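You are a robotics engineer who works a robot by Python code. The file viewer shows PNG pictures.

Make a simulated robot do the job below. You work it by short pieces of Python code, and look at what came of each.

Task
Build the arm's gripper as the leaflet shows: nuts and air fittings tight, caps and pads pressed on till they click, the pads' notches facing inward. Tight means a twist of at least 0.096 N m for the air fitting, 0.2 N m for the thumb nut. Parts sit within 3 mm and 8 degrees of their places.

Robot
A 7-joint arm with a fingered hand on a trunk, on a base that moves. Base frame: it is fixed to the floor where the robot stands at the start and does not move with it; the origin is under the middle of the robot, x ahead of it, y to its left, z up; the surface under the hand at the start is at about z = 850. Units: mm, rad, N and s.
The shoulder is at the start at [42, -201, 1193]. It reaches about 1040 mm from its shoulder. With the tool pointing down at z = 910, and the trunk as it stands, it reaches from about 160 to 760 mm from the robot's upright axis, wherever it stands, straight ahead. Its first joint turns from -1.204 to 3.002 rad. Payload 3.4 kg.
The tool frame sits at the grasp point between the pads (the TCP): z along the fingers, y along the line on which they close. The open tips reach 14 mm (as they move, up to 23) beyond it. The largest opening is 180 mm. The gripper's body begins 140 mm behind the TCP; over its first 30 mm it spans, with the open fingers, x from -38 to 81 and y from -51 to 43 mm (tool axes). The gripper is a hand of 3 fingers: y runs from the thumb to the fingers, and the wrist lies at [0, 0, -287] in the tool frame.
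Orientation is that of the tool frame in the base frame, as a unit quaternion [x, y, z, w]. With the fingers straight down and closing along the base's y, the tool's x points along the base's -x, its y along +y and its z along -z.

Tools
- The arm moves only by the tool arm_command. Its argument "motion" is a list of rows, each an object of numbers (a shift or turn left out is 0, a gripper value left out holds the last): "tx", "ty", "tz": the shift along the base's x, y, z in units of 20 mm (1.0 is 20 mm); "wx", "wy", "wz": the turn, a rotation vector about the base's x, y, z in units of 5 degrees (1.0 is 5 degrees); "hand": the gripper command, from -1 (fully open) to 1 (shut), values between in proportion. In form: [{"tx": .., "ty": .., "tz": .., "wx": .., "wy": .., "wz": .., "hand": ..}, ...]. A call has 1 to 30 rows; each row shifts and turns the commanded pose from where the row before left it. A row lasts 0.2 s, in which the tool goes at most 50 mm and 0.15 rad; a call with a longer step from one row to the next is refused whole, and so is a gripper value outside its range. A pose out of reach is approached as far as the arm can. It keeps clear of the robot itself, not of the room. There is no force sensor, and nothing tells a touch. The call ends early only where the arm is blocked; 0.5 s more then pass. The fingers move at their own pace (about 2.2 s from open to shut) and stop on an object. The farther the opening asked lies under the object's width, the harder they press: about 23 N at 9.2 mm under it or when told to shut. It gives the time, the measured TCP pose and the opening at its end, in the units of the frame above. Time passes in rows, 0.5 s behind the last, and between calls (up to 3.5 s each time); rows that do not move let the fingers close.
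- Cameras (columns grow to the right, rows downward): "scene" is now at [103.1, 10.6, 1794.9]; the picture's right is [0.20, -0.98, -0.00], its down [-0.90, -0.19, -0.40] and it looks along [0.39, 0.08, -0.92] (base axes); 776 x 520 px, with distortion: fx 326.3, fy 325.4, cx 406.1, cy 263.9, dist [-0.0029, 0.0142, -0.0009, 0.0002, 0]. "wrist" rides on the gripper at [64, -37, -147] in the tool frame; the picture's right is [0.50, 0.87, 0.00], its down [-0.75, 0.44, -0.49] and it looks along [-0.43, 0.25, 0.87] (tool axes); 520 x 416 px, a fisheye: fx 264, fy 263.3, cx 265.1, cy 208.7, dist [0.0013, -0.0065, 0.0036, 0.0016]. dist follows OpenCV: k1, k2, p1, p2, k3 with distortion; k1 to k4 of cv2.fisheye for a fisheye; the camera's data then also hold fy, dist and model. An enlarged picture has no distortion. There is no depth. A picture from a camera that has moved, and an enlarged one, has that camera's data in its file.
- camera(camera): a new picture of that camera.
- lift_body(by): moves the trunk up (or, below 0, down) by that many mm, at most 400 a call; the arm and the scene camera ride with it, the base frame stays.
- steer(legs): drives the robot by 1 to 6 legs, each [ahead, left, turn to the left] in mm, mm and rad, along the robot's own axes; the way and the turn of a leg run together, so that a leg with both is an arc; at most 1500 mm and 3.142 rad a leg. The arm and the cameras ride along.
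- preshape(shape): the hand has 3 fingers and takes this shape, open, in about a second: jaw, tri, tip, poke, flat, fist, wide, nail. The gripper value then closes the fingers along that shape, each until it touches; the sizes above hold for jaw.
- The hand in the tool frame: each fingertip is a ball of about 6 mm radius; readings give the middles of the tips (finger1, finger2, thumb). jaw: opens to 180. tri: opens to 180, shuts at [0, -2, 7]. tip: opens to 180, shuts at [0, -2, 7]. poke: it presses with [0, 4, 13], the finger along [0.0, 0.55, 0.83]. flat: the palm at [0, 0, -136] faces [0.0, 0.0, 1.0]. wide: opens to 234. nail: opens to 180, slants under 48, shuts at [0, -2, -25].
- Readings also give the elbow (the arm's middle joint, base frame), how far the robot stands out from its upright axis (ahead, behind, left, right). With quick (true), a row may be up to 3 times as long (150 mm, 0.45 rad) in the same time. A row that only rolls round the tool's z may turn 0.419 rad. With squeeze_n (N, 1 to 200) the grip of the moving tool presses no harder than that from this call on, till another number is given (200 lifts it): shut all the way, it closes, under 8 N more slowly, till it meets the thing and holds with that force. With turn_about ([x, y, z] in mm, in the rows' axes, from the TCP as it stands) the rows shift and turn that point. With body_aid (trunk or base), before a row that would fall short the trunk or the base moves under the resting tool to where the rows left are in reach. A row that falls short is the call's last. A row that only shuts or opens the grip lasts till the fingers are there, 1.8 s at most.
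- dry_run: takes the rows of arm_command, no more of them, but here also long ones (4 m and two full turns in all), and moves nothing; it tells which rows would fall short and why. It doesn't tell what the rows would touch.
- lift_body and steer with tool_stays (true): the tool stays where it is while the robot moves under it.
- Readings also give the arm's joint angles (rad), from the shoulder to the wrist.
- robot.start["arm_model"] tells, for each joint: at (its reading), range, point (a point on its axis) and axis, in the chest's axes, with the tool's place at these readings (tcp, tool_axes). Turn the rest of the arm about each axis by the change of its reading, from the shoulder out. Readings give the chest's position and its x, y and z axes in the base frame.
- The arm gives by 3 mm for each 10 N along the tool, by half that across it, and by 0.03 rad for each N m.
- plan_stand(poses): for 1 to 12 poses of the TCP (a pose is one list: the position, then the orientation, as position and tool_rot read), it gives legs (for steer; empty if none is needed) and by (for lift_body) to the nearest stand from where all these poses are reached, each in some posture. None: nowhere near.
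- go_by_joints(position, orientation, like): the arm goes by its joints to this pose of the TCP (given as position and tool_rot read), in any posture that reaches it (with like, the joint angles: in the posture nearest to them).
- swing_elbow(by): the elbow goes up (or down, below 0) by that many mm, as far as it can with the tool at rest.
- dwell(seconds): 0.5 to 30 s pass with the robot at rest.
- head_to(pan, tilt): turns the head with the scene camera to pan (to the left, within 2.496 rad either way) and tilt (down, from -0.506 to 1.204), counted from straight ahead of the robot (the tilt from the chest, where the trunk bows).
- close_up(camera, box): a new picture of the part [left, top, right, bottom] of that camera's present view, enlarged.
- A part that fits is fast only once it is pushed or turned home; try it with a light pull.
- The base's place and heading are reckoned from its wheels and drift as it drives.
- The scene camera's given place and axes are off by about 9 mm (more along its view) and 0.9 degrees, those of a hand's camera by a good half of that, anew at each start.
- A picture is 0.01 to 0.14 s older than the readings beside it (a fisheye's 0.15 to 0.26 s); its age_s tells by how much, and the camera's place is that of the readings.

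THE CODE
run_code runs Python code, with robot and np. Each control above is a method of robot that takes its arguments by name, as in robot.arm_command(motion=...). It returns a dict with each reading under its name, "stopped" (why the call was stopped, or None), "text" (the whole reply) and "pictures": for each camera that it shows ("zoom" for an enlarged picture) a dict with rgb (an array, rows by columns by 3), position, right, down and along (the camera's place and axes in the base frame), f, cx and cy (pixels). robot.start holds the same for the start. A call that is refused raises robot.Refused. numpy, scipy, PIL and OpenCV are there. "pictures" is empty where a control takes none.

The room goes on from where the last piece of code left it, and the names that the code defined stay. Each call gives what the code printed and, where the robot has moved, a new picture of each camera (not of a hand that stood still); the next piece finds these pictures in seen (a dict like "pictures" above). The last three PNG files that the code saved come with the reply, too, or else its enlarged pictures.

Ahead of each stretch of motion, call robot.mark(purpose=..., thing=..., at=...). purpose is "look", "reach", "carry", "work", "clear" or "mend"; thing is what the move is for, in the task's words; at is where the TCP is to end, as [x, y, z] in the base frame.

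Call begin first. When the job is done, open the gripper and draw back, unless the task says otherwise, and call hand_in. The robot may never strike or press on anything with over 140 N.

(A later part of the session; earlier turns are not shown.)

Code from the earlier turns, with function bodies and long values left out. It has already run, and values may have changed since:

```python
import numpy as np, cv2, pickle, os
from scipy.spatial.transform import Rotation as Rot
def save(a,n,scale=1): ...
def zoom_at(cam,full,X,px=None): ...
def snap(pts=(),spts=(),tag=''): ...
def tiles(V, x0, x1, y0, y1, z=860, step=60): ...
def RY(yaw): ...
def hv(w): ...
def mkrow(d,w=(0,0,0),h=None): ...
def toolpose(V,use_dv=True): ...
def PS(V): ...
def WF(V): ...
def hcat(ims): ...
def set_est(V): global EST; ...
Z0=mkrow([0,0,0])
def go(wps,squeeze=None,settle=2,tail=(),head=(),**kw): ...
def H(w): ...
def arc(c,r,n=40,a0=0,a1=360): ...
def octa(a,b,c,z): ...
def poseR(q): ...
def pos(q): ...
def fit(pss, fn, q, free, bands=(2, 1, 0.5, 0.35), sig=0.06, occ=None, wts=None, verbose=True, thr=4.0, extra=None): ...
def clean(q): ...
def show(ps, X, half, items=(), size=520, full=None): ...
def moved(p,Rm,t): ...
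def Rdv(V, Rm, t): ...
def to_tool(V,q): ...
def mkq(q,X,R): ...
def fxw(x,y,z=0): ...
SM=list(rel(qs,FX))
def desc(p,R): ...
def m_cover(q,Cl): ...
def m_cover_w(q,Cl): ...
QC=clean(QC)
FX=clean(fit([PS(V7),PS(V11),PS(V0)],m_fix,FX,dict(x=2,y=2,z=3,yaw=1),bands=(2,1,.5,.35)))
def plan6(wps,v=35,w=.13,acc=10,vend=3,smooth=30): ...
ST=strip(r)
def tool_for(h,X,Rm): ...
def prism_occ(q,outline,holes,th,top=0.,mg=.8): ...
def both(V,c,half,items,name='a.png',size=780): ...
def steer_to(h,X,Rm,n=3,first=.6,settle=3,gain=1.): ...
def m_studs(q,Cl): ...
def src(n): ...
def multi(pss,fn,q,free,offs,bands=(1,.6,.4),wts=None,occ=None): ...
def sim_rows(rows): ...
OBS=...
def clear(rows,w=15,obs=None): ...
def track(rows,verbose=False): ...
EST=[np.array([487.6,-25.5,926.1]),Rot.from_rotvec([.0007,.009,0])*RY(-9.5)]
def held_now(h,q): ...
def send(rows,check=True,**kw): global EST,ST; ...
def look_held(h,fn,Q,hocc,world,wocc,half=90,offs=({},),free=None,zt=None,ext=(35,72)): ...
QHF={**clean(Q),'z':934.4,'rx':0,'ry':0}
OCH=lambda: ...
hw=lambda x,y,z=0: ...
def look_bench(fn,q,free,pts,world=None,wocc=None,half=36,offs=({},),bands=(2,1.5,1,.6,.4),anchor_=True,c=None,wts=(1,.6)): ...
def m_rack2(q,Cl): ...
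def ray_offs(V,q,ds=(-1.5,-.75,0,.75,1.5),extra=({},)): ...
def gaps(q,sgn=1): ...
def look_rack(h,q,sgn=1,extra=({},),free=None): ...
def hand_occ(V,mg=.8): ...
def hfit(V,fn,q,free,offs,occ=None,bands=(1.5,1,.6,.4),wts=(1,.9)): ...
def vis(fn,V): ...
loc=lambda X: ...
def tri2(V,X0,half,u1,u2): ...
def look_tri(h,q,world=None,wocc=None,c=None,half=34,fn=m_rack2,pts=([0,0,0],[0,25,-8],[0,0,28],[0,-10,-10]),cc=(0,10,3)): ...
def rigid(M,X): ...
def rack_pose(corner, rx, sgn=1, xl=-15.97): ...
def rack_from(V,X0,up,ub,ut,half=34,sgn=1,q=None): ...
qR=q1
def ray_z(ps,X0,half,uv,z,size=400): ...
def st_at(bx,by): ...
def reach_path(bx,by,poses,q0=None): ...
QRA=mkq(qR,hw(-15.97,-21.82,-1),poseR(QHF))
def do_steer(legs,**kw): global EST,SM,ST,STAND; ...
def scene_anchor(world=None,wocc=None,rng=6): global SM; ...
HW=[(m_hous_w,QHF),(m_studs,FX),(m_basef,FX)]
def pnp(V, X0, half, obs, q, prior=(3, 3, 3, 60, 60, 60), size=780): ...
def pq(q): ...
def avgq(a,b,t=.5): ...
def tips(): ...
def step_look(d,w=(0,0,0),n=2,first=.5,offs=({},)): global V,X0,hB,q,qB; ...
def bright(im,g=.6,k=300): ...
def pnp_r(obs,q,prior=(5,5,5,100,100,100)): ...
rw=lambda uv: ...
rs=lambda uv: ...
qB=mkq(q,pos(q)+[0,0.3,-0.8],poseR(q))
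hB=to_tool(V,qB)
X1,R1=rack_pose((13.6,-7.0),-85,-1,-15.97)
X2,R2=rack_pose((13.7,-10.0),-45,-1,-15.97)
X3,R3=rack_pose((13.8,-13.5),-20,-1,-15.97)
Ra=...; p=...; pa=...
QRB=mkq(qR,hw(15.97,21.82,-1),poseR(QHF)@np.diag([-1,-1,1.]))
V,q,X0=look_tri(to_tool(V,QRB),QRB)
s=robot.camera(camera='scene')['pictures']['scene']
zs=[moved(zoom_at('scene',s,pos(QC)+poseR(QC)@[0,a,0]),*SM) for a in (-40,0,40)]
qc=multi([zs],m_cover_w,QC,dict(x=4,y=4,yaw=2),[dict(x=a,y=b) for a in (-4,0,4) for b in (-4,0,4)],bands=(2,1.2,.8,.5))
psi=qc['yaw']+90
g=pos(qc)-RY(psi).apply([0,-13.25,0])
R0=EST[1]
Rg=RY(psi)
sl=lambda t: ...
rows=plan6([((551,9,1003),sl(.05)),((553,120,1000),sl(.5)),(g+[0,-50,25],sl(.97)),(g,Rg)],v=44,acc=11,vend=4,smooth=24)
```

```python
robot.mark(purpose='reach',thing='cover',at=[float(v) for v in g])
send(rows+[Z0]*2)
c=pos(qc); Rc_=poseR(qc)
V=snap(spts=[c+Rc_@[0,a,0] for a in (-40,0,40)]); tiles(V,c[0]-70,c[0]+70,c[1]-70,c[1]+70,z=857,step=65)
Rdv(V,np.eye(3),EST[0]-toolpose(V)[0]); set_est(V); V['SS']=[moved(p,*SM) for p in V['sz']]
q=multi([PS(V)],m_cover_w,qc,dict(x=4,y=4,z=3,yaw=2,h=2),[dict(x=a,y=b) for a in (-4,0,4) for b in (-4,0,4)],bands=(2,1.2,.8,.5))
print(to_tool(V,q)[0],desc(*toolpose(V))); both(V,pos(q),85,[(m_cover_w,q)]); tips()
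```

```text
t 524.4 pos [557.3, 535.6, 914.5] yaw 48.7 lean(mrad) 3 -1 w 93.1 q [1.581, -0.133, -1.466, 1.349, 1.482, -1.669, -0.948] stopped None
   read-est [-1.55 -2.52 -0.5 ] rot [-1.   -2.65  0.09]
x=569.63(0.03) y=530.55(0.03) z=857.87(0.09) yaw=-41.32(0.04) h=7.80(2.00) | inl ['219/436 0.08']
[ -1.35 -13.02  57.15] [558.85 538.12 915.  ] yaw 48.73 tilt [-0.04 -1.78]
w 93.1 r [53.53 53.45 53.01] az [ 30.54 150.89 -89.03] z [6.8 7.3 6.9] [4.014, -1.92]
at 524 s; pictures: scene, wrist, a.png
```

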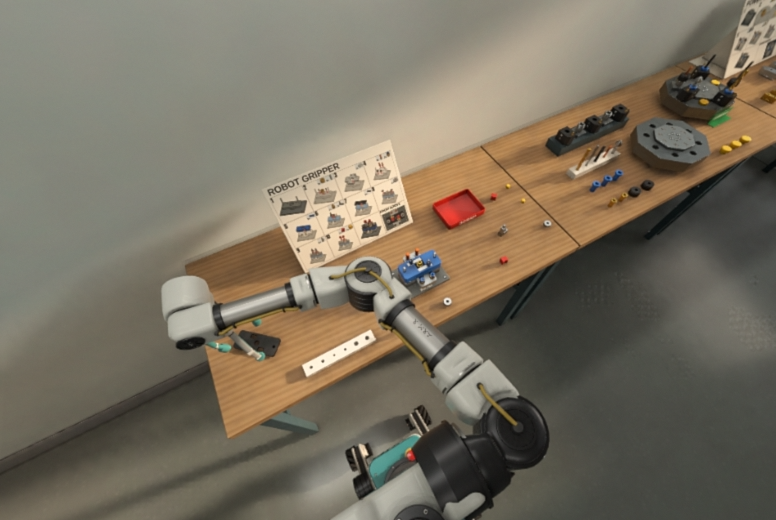

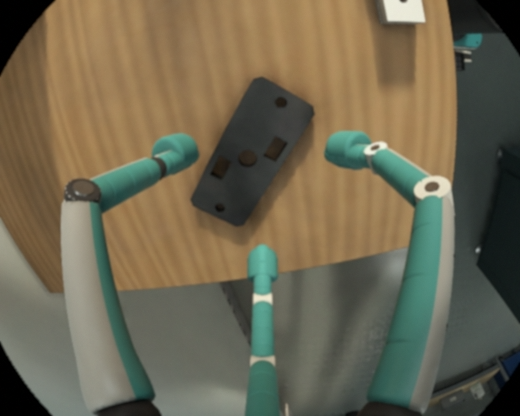

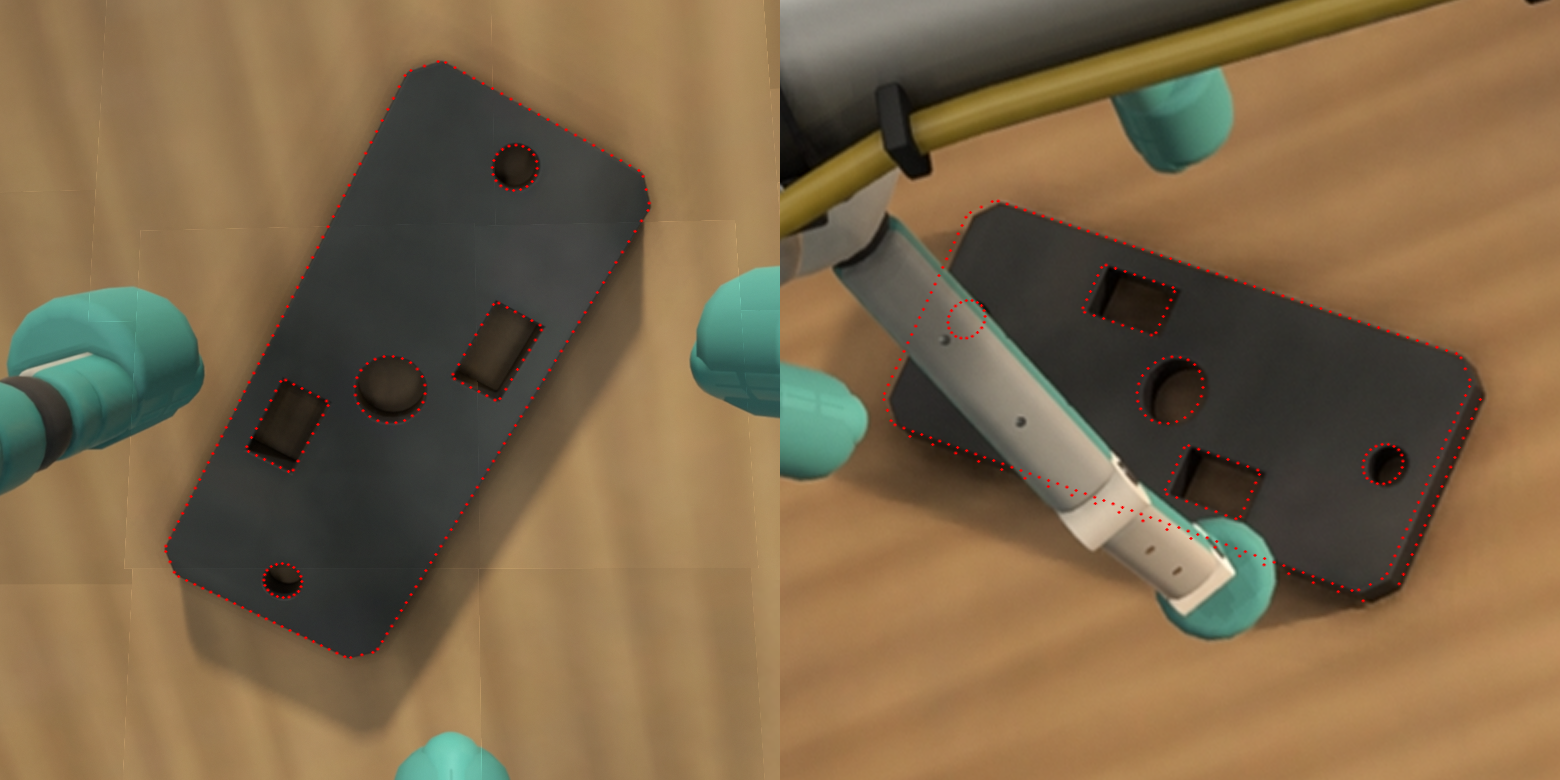

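```python
qcw=clean(q); hC=to_tool(V,qcw)
ims=[]
for h in (5,6,7):
    qq={**clean(qc),'h':h}; X=pos(qc)+poseR(qc)@[-15,-60,-3]; ims.append(bright(show(zs,X,22,[(m_cover_w,qq)],520),.7,280))
X2=pos(qc)+poseR(qc)@[8,10,-3]
ims2=[bright(show(zs,X2,22,[(lambda q,Cl:m_cover(q,Cl),{**clean(qc),'z':qc['z']-h})],520),.6,330) for h in (5,6,7)]
save(np.vstack([hcat(ims),hcat(ims2)]),'a.png')
for h0 in (5,6,7): fit([zs],m_cover_w,{**clean(qc),'h':h0},dict(x=1,y=1,yaw=1,h=2),bands=(.8,.5,.35))
```

```text
x=568.80(0.03) y=529.37(0.03) yaw=-41.33(0.04) h=6.59(0.14) | inl ['256/436 0.08']
x=568.80(0.03) y=529.37(0.03) yaw=-41.33(0.04) h=6.60(0.14) | inl ['256/436 0.08']
x=568.80(0.03) y=529.37(0.03) yaw=-41.33(0.04) h=6.61(0.14) | inl ['256/436 0.08']
at 524 s; pictures: a.png
```

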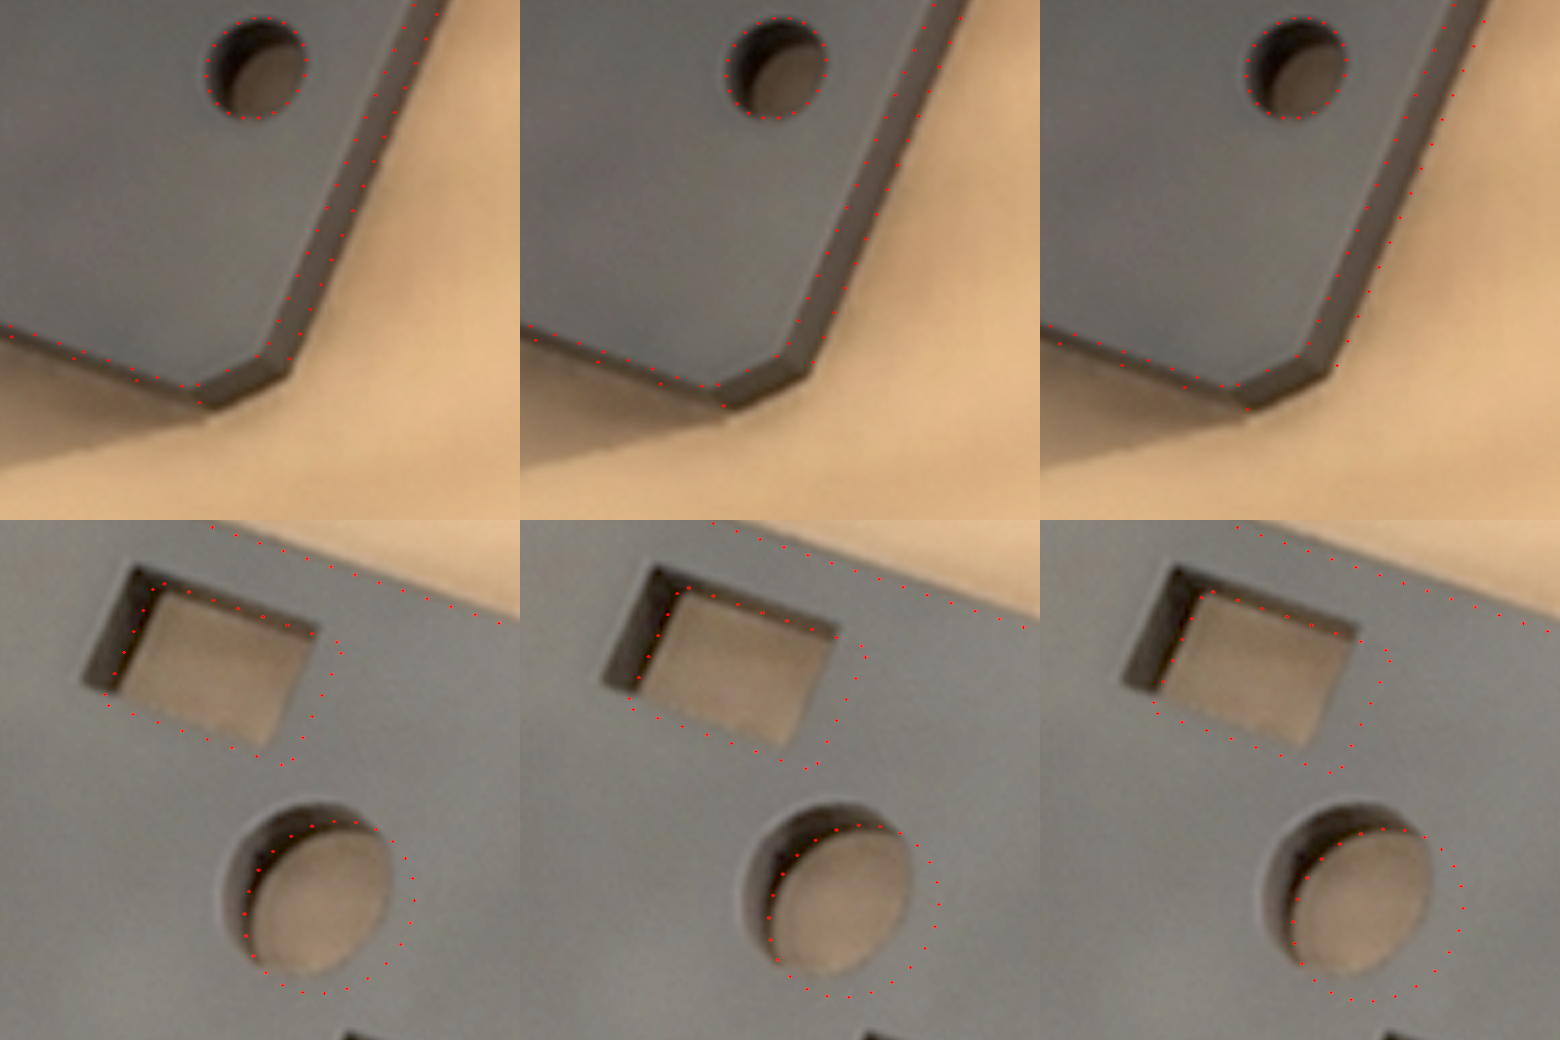

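```python
qcw['h']=6.9; psi=qcw['yaw']+90
g=pos(qcw)-RY(psi).apply([0,-12.0,8.4]); print(g)
robot.mark(purpose='reach',thing='cover',at=[float(v) for v in g])
go([g+[0,0,22],g],yaw=psi,v=22,settle=3,vend=3,width=90)
def look_cover_bench(q,h):
    c=pos(q); Rc_=poseR(q)
    V=snap(spts=[c+Rc_@[0,a,0] for a in (-40,0,40)]); tiles(V,c[0]-70,c[0]+70,c[1]-70,c[1]+70,z=c[2],step=70)
    Rdv(V,np.eye(3),EST[0]-toolpose(V)[0]); set_est(V); V['SS']=[moved(p,*SM) for p in V['sz']]
    q=multi([PS(V)],m_cover_w,q,dict(x=2,y=2,z=2,yaw=1.5,rx=20,ry=20),[dict(x=a,y=b) for a in (-2,0,2) for b in (-2,0,2)],bands=(2,1.2,.8,.5))
    h2=to_tool(V,q); print('in tool',h2[0],'tilt in tool',h2[1][:2,2]*1e3,desc(*toolpose(V))); both(V,pos(q),85,[(m_cover_w,q)]); tips(); return V,clean(q),h2
V,q,hC=look_cover_bench(qcw,hC)
```

```text
[560.62 538.47 866.27]
t 526.1 pos [560.4, 536.7, 864.4] yaw 48.7 lean(mrad) 3 -1 w 89.6 q [1.531, -0.136, -1.532, 1.328, 1.443, -1.597, -0.96] stopped None
   read-est [-0.22 -1.77 -1.87] rot [-1.   -2.65 -0.12]
x=568.48(0.03) y=529.49(0.03) z=858.85(0.11) yaw=-41.29(0.04) rx=4.58(3.11) ry=2.82(2.80) | inl ['220/436 0.09']
in tool [  1.56 -11.82   7.45] tilt in tool [ 1.89 -7.17] [560.62 538.47 866.27] yaw 48.70 tilt [-1.57 -1.32]
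w 89.6 r [50.58 51.13 52.01] az [ 29.1  149.82 -90.99] z [6.9 6.7 6.8] [4.014, -1.92]
at 526 s; pictures: scene, wrist, a.png
```

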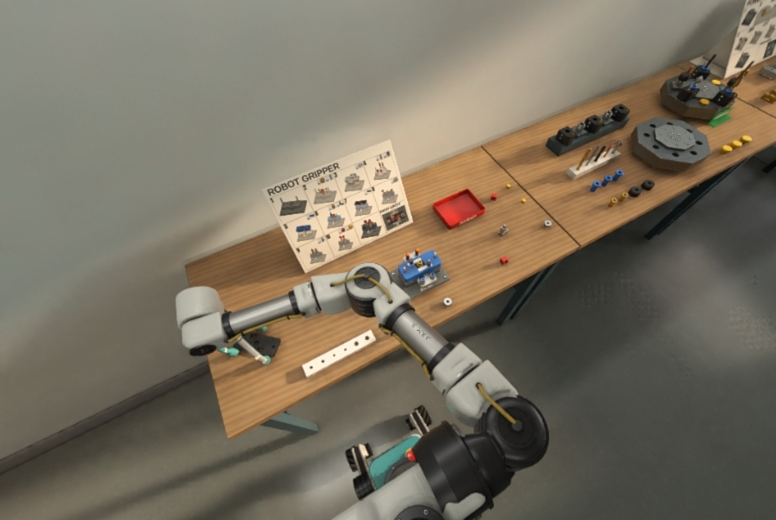

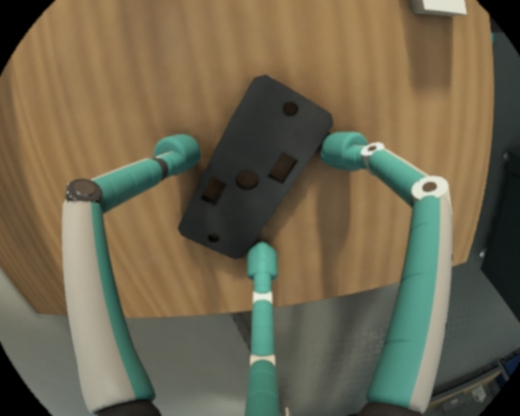

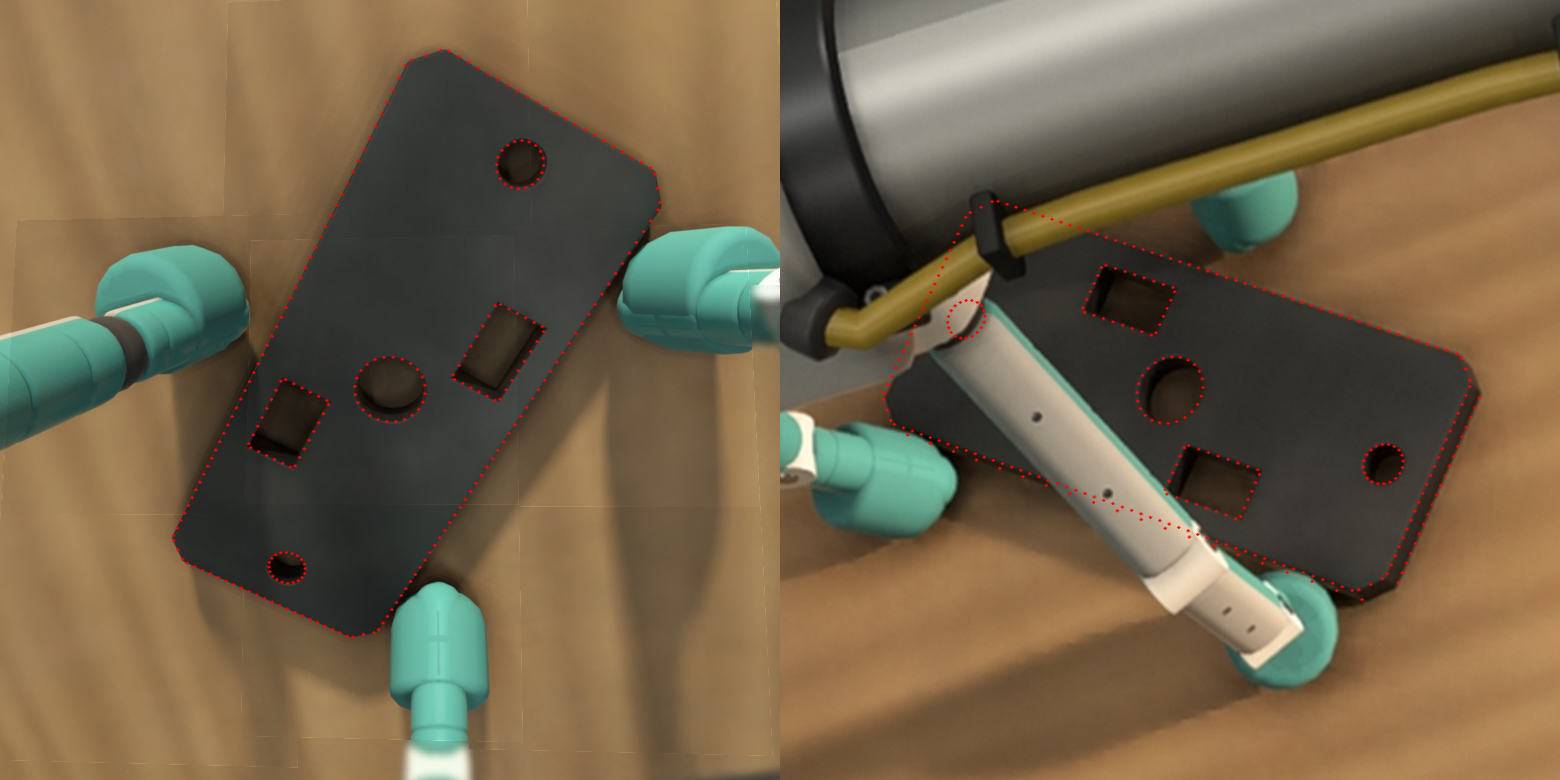

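```python
d=EST[1].apply([1.3,-0.3,0]); d[2]=-1.9
robot.mark(purpose='reach',thing='cover',at=[float(v) for v in EST[0]+d])
send([mkrow(d*.6),mkrow(d*.4),Z0,H(60),Z0,Z0],squeeze_n=12)
V,q,hC=look_cover_bench(q,hC); print(ST['fingertips'])
```

```text
t 528.6 pos [558.0, 536.4, 864.2] yaw 48.7 lean(mrad) 3 -1 w 67.4 q [1.527, -0.133, -1.534, 1.333, 1.44, -1.595, -0.956] stopped None
   read-est [-1.98 -0.9  -0.17] rot [ 0.57 -1.33 -0.61]
x=568.78(0.03) y=528.78(0.04) z=859.41(0.11) yaw=-41.08(0.04) rx=-1.66(2.76) ry=5.41(2.58) | inl ['183/436 0.08']
in tool [  0.6  -12.22   4.98] tilt in tool [-6.54 -4.51] [559.98 537.3  864.37] yaw 48.69 tilt [ 0.28 -2.29]
w 67.4 r [33.76 34.62 44.1 ] az [ 34.26 146.91 -89.74] z [5.5 6.  6.7] [4.014, -1.92]
[[27.9, 19.0, 5.5], [-29.0, 18.9, 6.0], [0.2, -44.1, 6.7]]
at 529 s; pictures: scene, wrist, a.png
```

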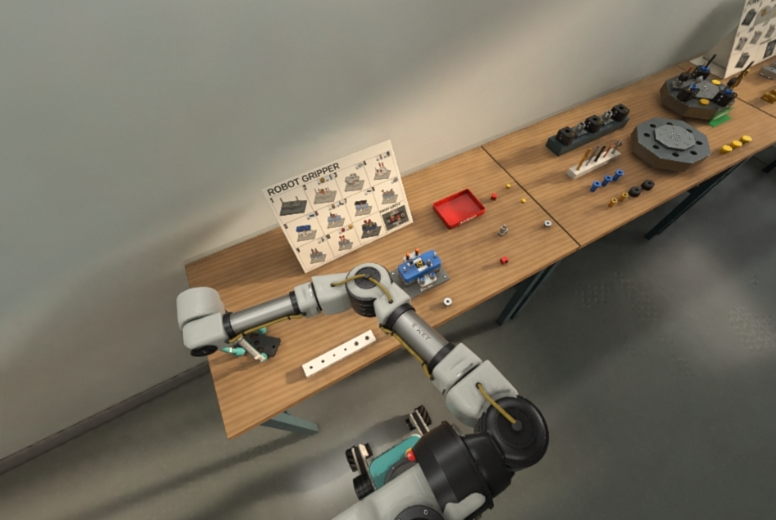

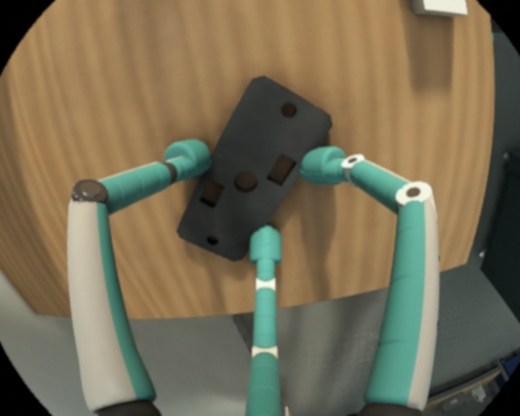

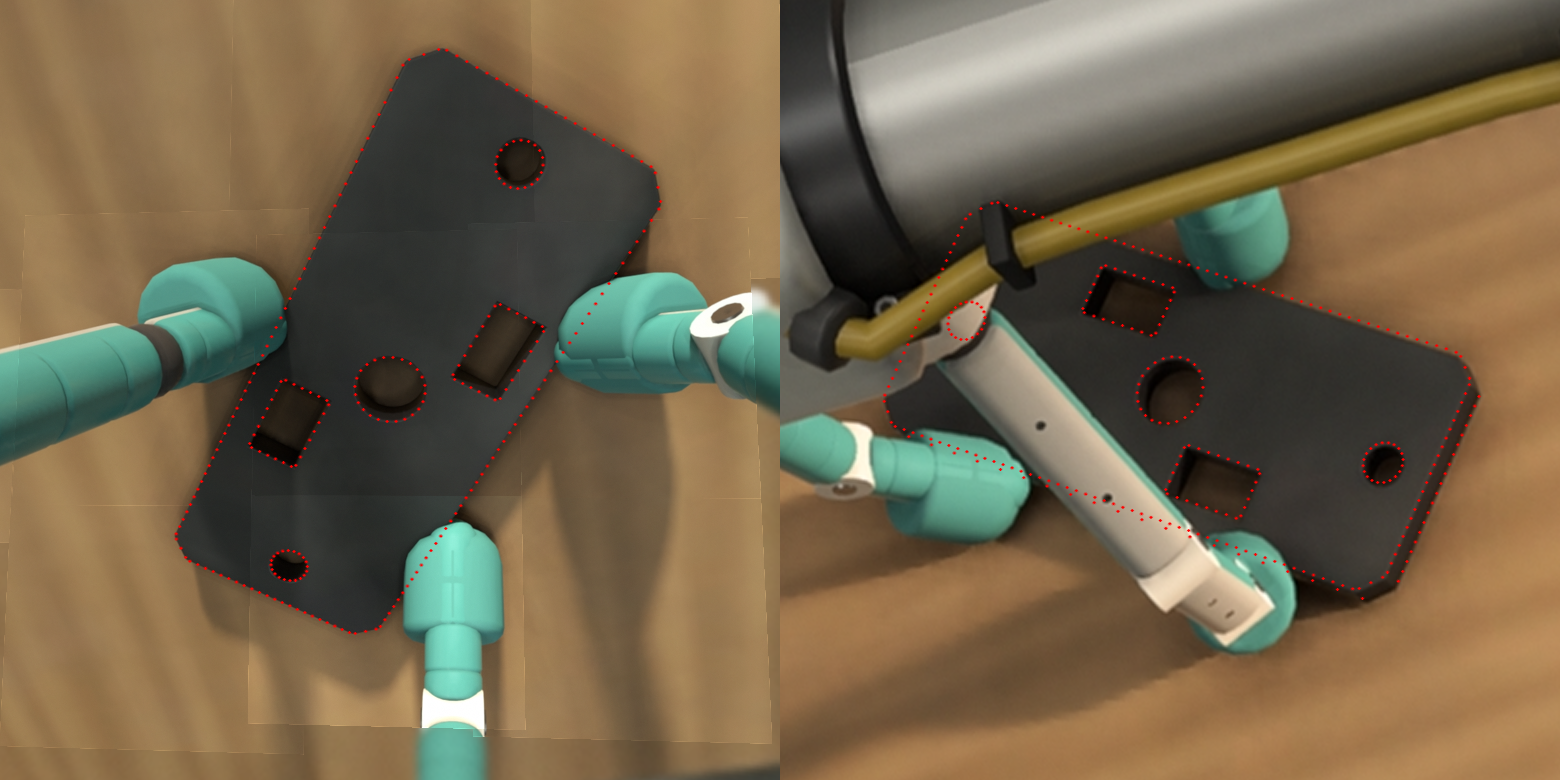

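```python
robot.mark(purpose='carry',thing='cover',at=[521.,-6.,981.])
send([mkrow([0,0,z]) for z in (1.5,3,5,6,4)]+[Z0]*2)
V,q,hC=look_cover_bench(held_now(hC,q),hC); print(ST['fingertips'])
```

```text
t 530.2 pos [557.9, 536.4, 883.1] yaw 48.7 lean(mrad) 2 1 w 67.4 q [1.55, -0.131, -1.51, 1.342, 1.459, -1.621, -0.953] stopped None
   read-est [-2.08 -0.9  -0.77] rot [ 0.55  0.47 -0.34]
x=569.87(0.03) y=527.99(0.03) z=878.32(0.10) yaw=-41.04(0.04) rx=4.53(2.92) ry=9.68(2.59) | inl ['228/436 0.08']
in tool [  0.49 -13.57   5.57] tilt in tool [ -3.92 -11.04] [559.98 537.3  883.87] yaw 48.77 tilt [ 0.2  -1.21]
w 67.4 r [32.71 33.73 45.  ] az [ 32.14 148.95 -90.25] z [7.5 5.6 7.4] [4.014, -1.92]
[[27.7, 17.4, 7.5], [-28.9, 17.4, 5.6], [-0.2, -45.0, 7.4]]
at 530 s; pictures: scene, wrist, a.png
```

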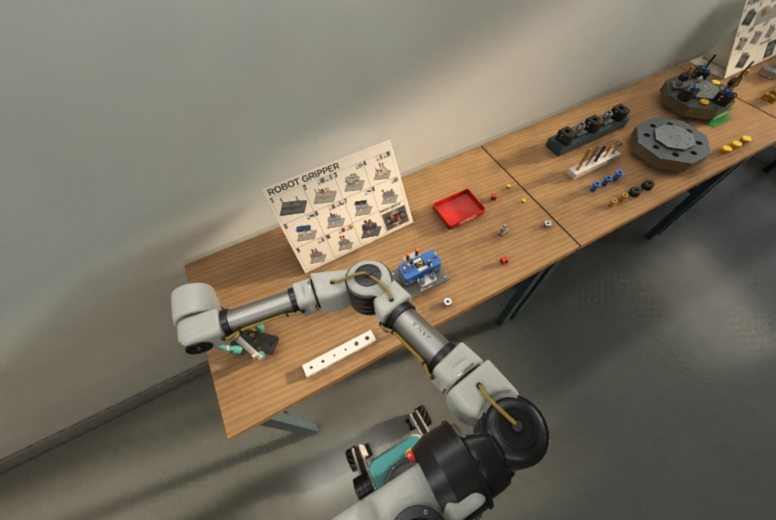

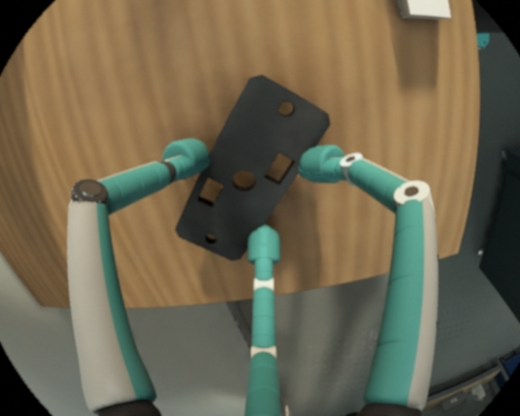

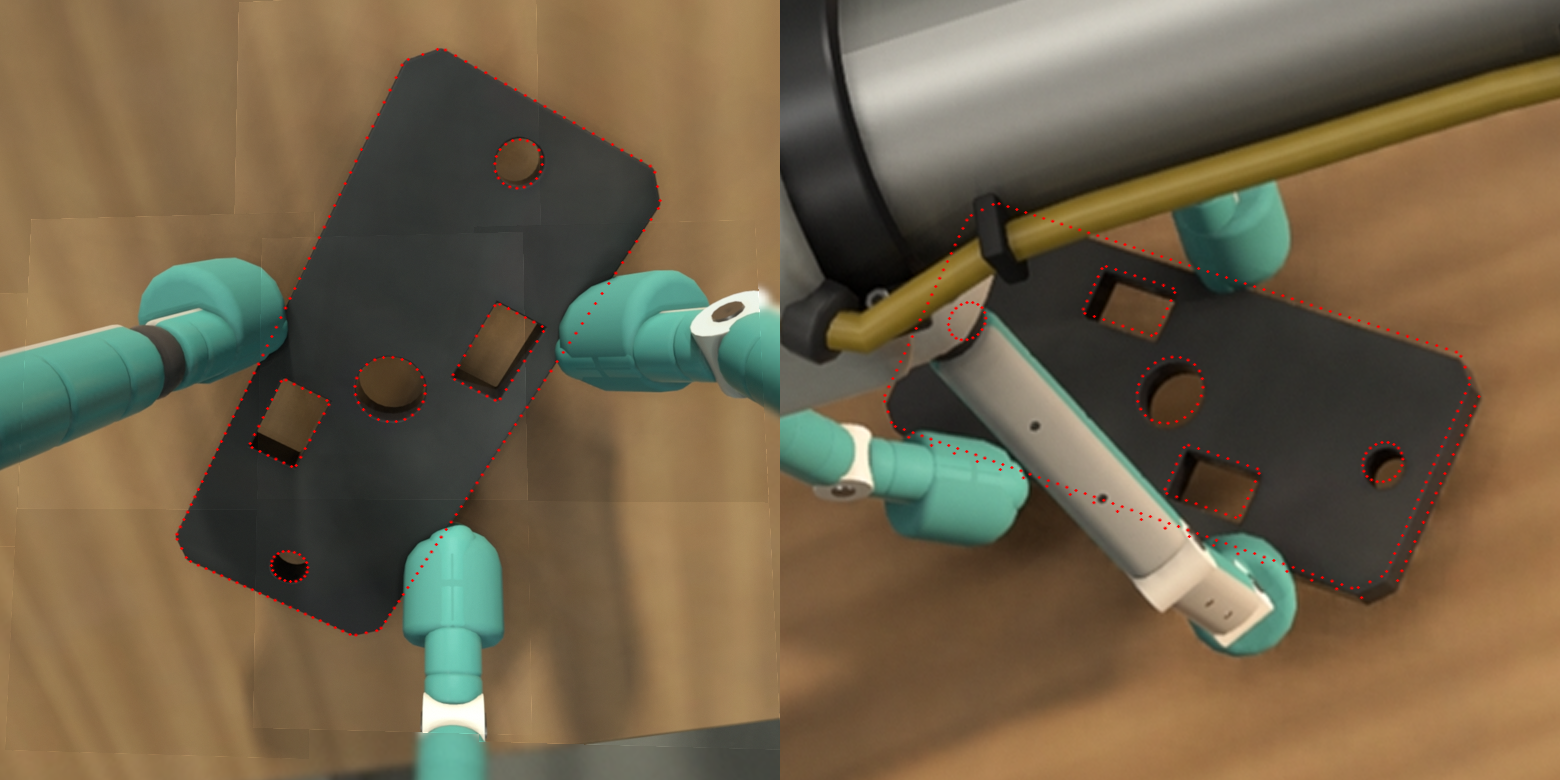

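```python
qC=q
cover_occ=lambda q:prism_occ(q,octa(28,65.2,5,0),[(0,54,4.5),(0,-54,4.5),(0,0,7.7),(16,14,5.5),(16,23,5.5),(-16,-14,5.5),(-16,-23,5.5)],6.9)
g,Rg=tool_for(hC,hw(0,0,977.5-934.4),poseR(QHF)); print(desc(g,Rg))
R0=EST[1]; sl=lambda t:Rot.from_rotvec((Rg*R0.inv()).as_rotvec()*t)*R0
rows=plan6([(EST[0]+[-3,-50,45],sl(.1)),(g+[5,170,20],sl(.85)),(g+[0,14,17],sl(1)),(g,Rg)],v=34,acc=7,vend=2.5,smooth=24)
print(len(rows),track(rows)); print([np.round(p,0) for p,R in sim_rows(rows)])
robot.mark(purpose='carry',thing='cover',at=[float(v) for v in g])
send(rows+[Z0]*3); tips()
V,hC,qC=look_held(hC,m_cover_w,qC,cover_occ,HW,OCH())
```

```text
[520.8   -5.55 982.92] yaw 90.11 tilt [  3.94 -11.03]
22 (np.float64(0.19), np.float64(0.1), array([ 1.58,  1.14, -1.27,  2.07,  1.66, -1.78, -2.21]))
[array([560., 535., 886.]), array([559., 527., 893.]), array([559., 514., 905.]), array([557., 496., 921.]), array([555., 468., 933.]), array([552., 435., 941.]), array([549., 402., 948.]), array([546., 369., 956.]), array([542., 336., 964.]), array([539., 303., 971.]), array([536., 270., 979.]), array([533., 237., 986.]), array([530., 204., 994.]), array([ 527.,  172., 1001.]), array([ 525.,  138., 1002.]), array([ 524.,  104., 1002.]), array([ 523.,   70., 1001.]), array([ 522.,   40., 1001.]), array([ 521.,   16., 1000.]), array([521.,   2., 992.]), array([521.,  -4., 985.]), array([521.,  -6., 983.])]
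t 535.8 pos [521.1, -7.0, 982.1] yaw 90.0 lean(mrad) 16 4 w 67.4 q [1.613, 1.148, -1.323, 2.086, 1.658, -1.759, -2.199] stopped None
   read-est [ 0.3  -1.45 -0.82] rot [ 0.33 -4.52 -1.92]
w 67.4 r [33.07 33.73 45.  ] az [ 31.14 148.95 -90.25] z [6.3 5.6 7.4] [5.236, -0.698]
x=535.36(0.02) y=-9.22(0.05) z=977.57(0.12) yaw=0.00(0.04) rx=1.22(1.82) ry=-2.52(3.68) | inl ['200/436 0.07']
in tool [  0.51 -13.77   5.46] moved in grip [ 0.02 -0.21 -0.11] [-0.15  1.66  4.9 ]
prealign [ 0.55  1.25 -0.7 ] 1.86
 inl ['64/85 0.08', '90/255 0.11', '114/219 0.07'] x [-0.04  0.18 -1.21 -0.9  -0.67 -1.05] sd [0.21 0.2  0.19 0.76 0.85 0.73] scene [-0.08 -0.26  0.1  -0.03 -0.02  0.04]
tool [522.2   -7.43 980.84] yaw 90.03 tilt [  5.85 -14.4 ] vs est [ 1.4  -1.89 -2.07]
in fixture [ 1.42 -1.27 80.49] rot mrad [ 0.32 -3.19 -6.42]
at 536 s; pictures: scene, wrist, a.png
```

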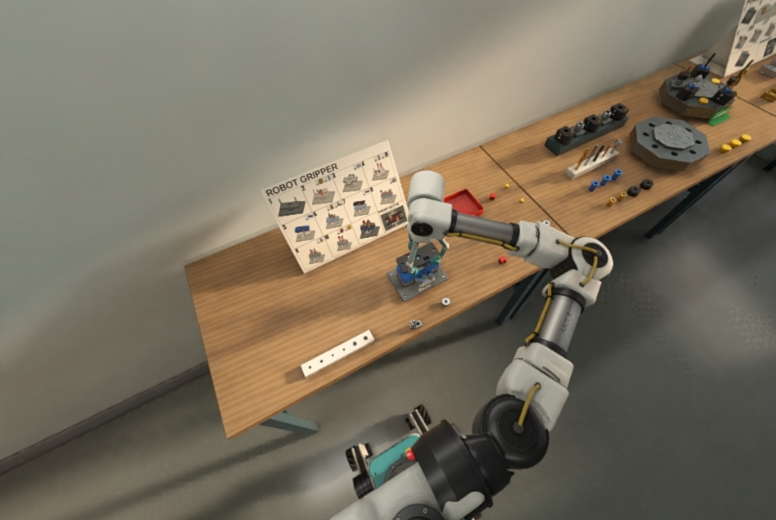

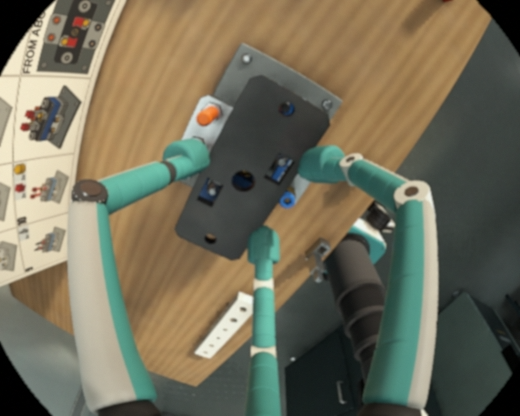

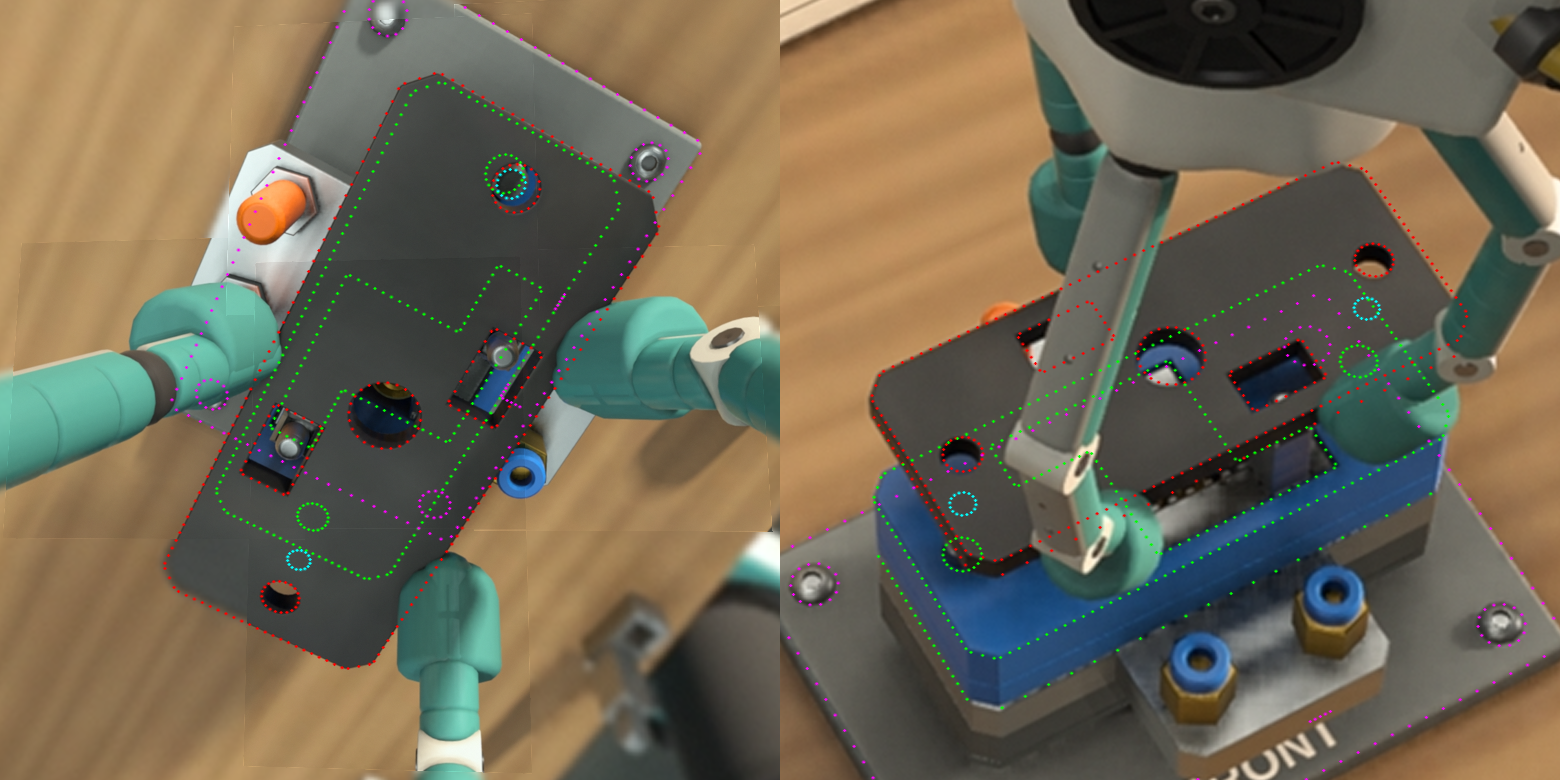

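```python
CC=np.array([534.5,-6.25])
robot.mark(purpose='carry',thing='cover',at=[520.7,-5.8,971.])
steer_to(hC,np.r_[CC,965.8],poseR(QHF),n=4,first=.5)
V,hC,qC=look_held(hC,m_cover_w,qC,cover_occ,HW,OCH()); print(pos(qC)[:2]-CC,pq(qC))
```

```text
t 537.8 pos [518.3, -6.5, 972.8] yaw 90.6 lean(mrad) 11 6 w 67.4 q [1.595, 1.152, -1.328, 2.093, 1.646, -1.745, -2.206] stopped None
   read-est [-2.36 -0.64  1.7 ] rot [ 0.07 -0.13  4.49]
x=532.99(0.03) y=-9.01(0.04) z=967.90(0.11) yaw=0.46(0.04) rx=2.20(1.85) ry=2.62(3.92) | inl ['213/436 0.08']
in tool [  0.36 -13.77   5.62] moved in grip [-0.15  0.    0.17] [-3.32 -0.22 -0.17]
prealign [ 0.9   1.95 -1.4 ] 1.83
 inl ['63/85 0.06', '60/233 0.11', '170/246 0.08'] x [ 0.12  0.4  -0.32 -0.86 -0.11 -0.3 ] sd [0.21 0.19 0.16 0.73 0.84 0.69] scene [-0.1  -0.25 -0.1   0.05 -0.03 -0.01]
tool [520.21  -6.6  971.57] yaw 90.52 tilt [  6.79 -11.98] vs est [-0.45 -0.73  0.47]
in fixture [-0.58 -0.15 71.02] rot mrad [1.35 2.51 2.21]
[-0.45 -0.55] {'x': 534.05, 'y': -6.8, 'z': 966.11, 'yaw': 0.44, 'rx': 1.35, 'ry': 2.51}
at 538 s; pictures: scene, wrist, a.png
```

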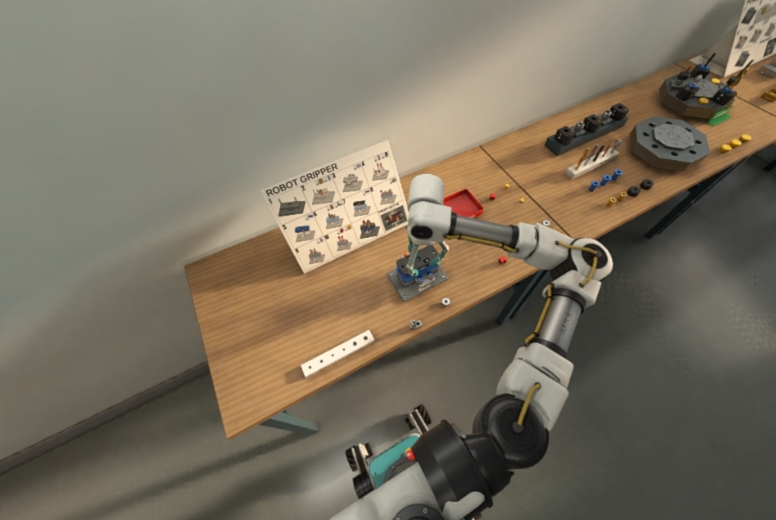

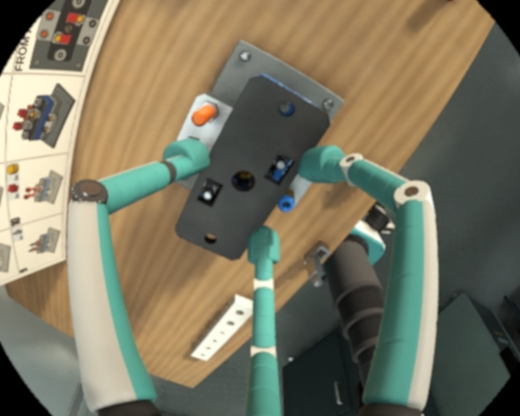

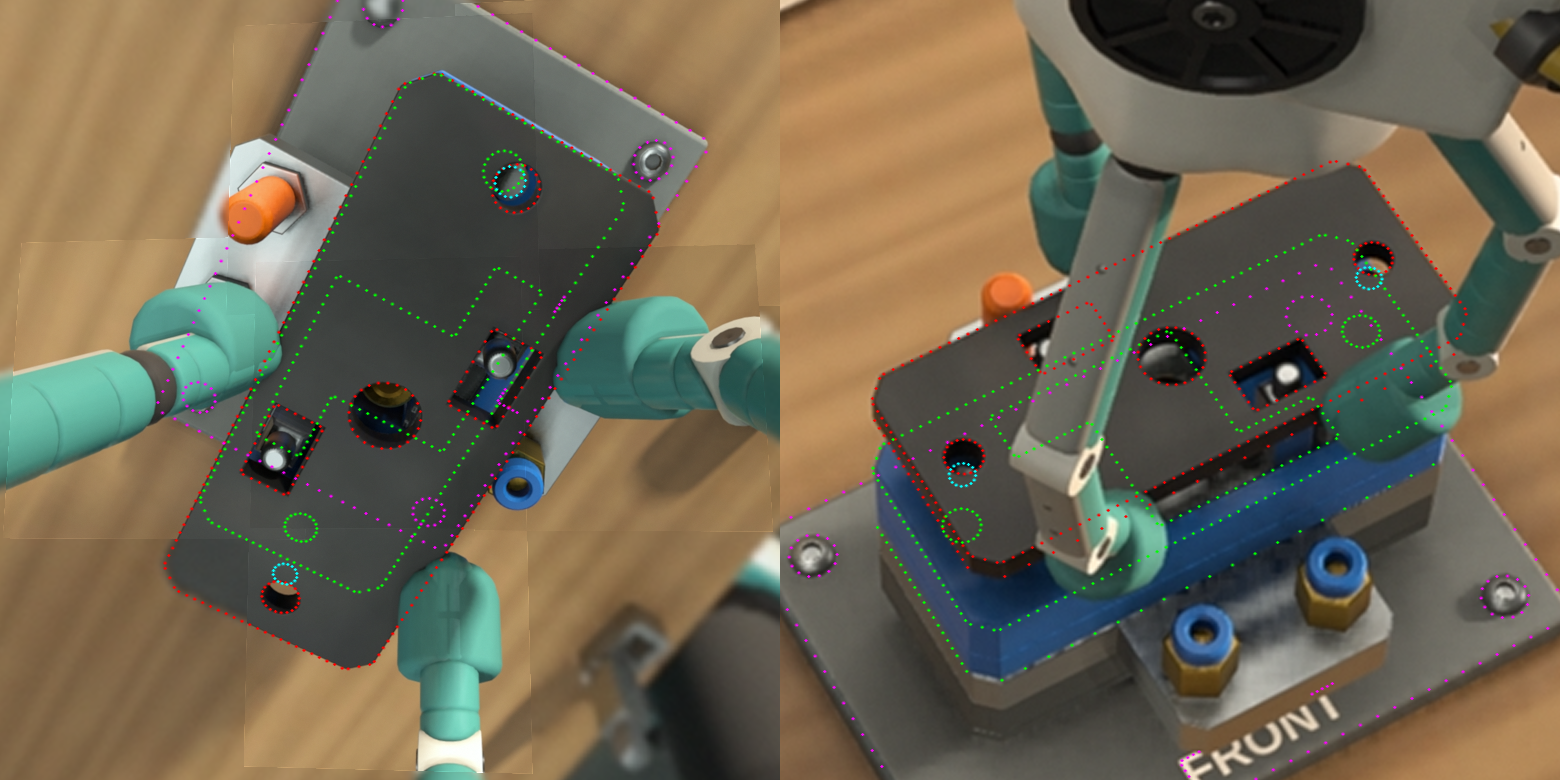

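```python
def m_pins(q,Cl): return np.vstack([arc((0,0,0),2.1,20)])
for nm,Q in (('A',QRA),('B',QRB)):
    P=pos(Q)+[0,0,31.3]; qp=dict(x=P[0],y=P[1],z=P[2],yaw=0)
    r=multi([PS(V)],m_pins,qp,dict(x=1,y=1),[dict(x=a,y=b) for a in (-.6,0,.6) for b in (-.6,0,.6)],bands=(.8,.5,.35)); print(nm,'pin in cover frame',(pos(r)-pos(qC))@poseR(qC))
ims=[bright(show(PS(V),X,13,[(m_cover_w,qC),(m_studs,FX)],520,full=WF(V))) for X in (pos(QRA)+[0,0,31],pos(QRB)+[0,0,31],fxw(0,-54,62))]
save(hcat(ims),'a.png'); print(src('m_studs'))
```

```text
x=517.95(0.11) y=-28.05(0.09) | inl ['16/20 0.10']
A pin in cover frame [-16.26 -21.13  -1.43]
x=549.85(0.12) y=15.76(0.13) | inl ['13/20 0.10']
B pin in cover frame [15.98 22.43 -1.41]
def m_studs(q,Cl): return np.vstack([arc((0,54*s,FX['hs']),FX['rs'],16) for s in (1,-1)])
at 538 s; pictures: a.png
```

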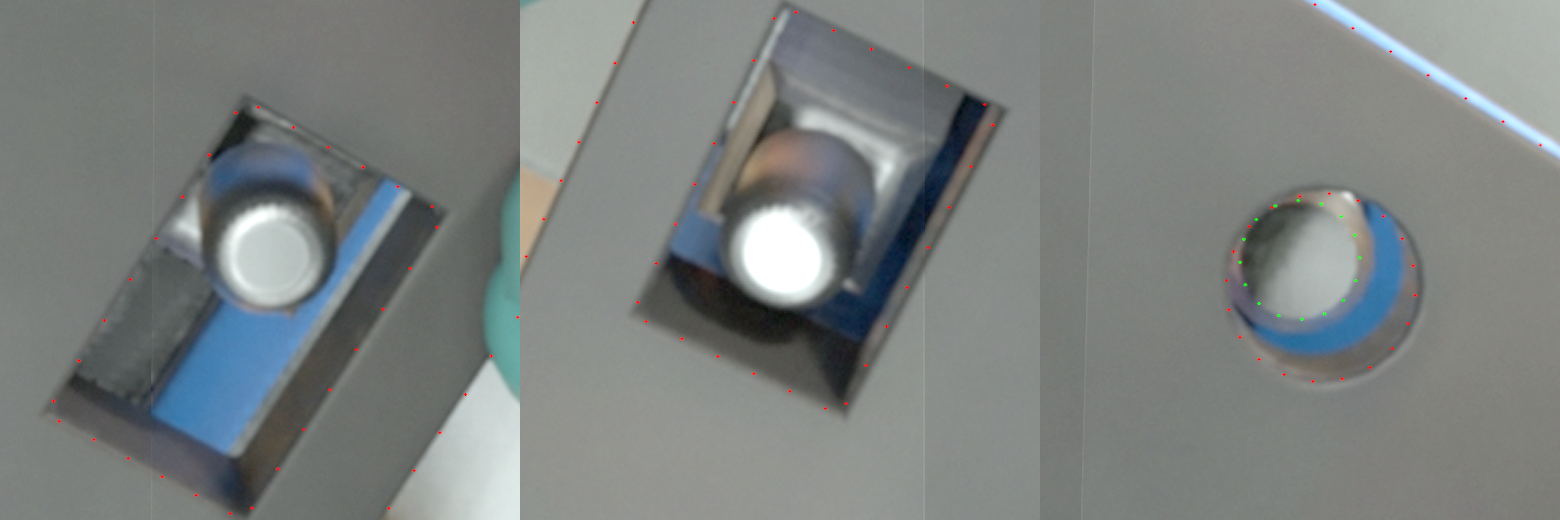

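```python
robot.mark(purpose='carry',thing='cover',at=[520.5,-6.2,964.5])
send([mkrow([.3,.4,-.8],[0,0,-.002]),mkrow([0,0,-1.8]),mkrow([0,0,-2.2]),mkrow([0,0,-2.2])]+[Z0]*3); tips()
V,hC,qC=look_held(hC,m_cover_w,qC,cover_occ,HW,OCH()); print(pos(qC)[:2]-CC,pq(qC))
```

```text
t 539.3 pos [517.4, -6.7, 966.0] yaw 90.2 lean(mrad) 10 4 w 67.8 q [1.583, 1.155, -1.332, 2.1, 1.635, -1.735, -2.197] stopped None
   read-est [-3.11 -0.5   1.43] rot [-2.46  2.12 -4.22]
w 67.8 r [32.25 33.73 45.  ] az [ 29.74 148.95 -90.25] z [5.7 5.6 7.4] [5.236, -0.698]
x=533.63(0.03) y=-8.33(0.04) z=959.84(0.12) yaw=0.33(0.04) rx=-7.39(1.78) ry=-2.02(3.75) | inl ['207/436 0.07']
in tool [  0.41 -14.25   5.28] moved in grip [ 0.05 -0.47 -0.34] [ 6.05  7.43 -5.63]
prealign [0.2 2.3 0.7] 1.92
 inl ['73/102 0.08', '72/221 0.11', '139/240 0.10'] x [-0.   -0.32 -0.73  0.95 -0.51  0.06] sd [0.19 0.2  0.14 0.81 0.82 0.68] scene [ 0.17 -0.34  0.09 -0.07  0.01  0.02]
tool [519.6   -5.84 964.99] yaw 90.10 tilt [  6.38 -10.95] vs est [-0.91  0.36  0.41]
in fixture [-0.72  0.45 64.77] rot mrad [-6.44 -2.53  0.42]
[-0.6   0.06] {'x': 533.9, 'y': -6.19, 'z': 959.86, 'yaw': 0.34, 'rx': -6.44, 'ry': -2.53}
at 539 s; pictures: scene, wrist, a.png
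```

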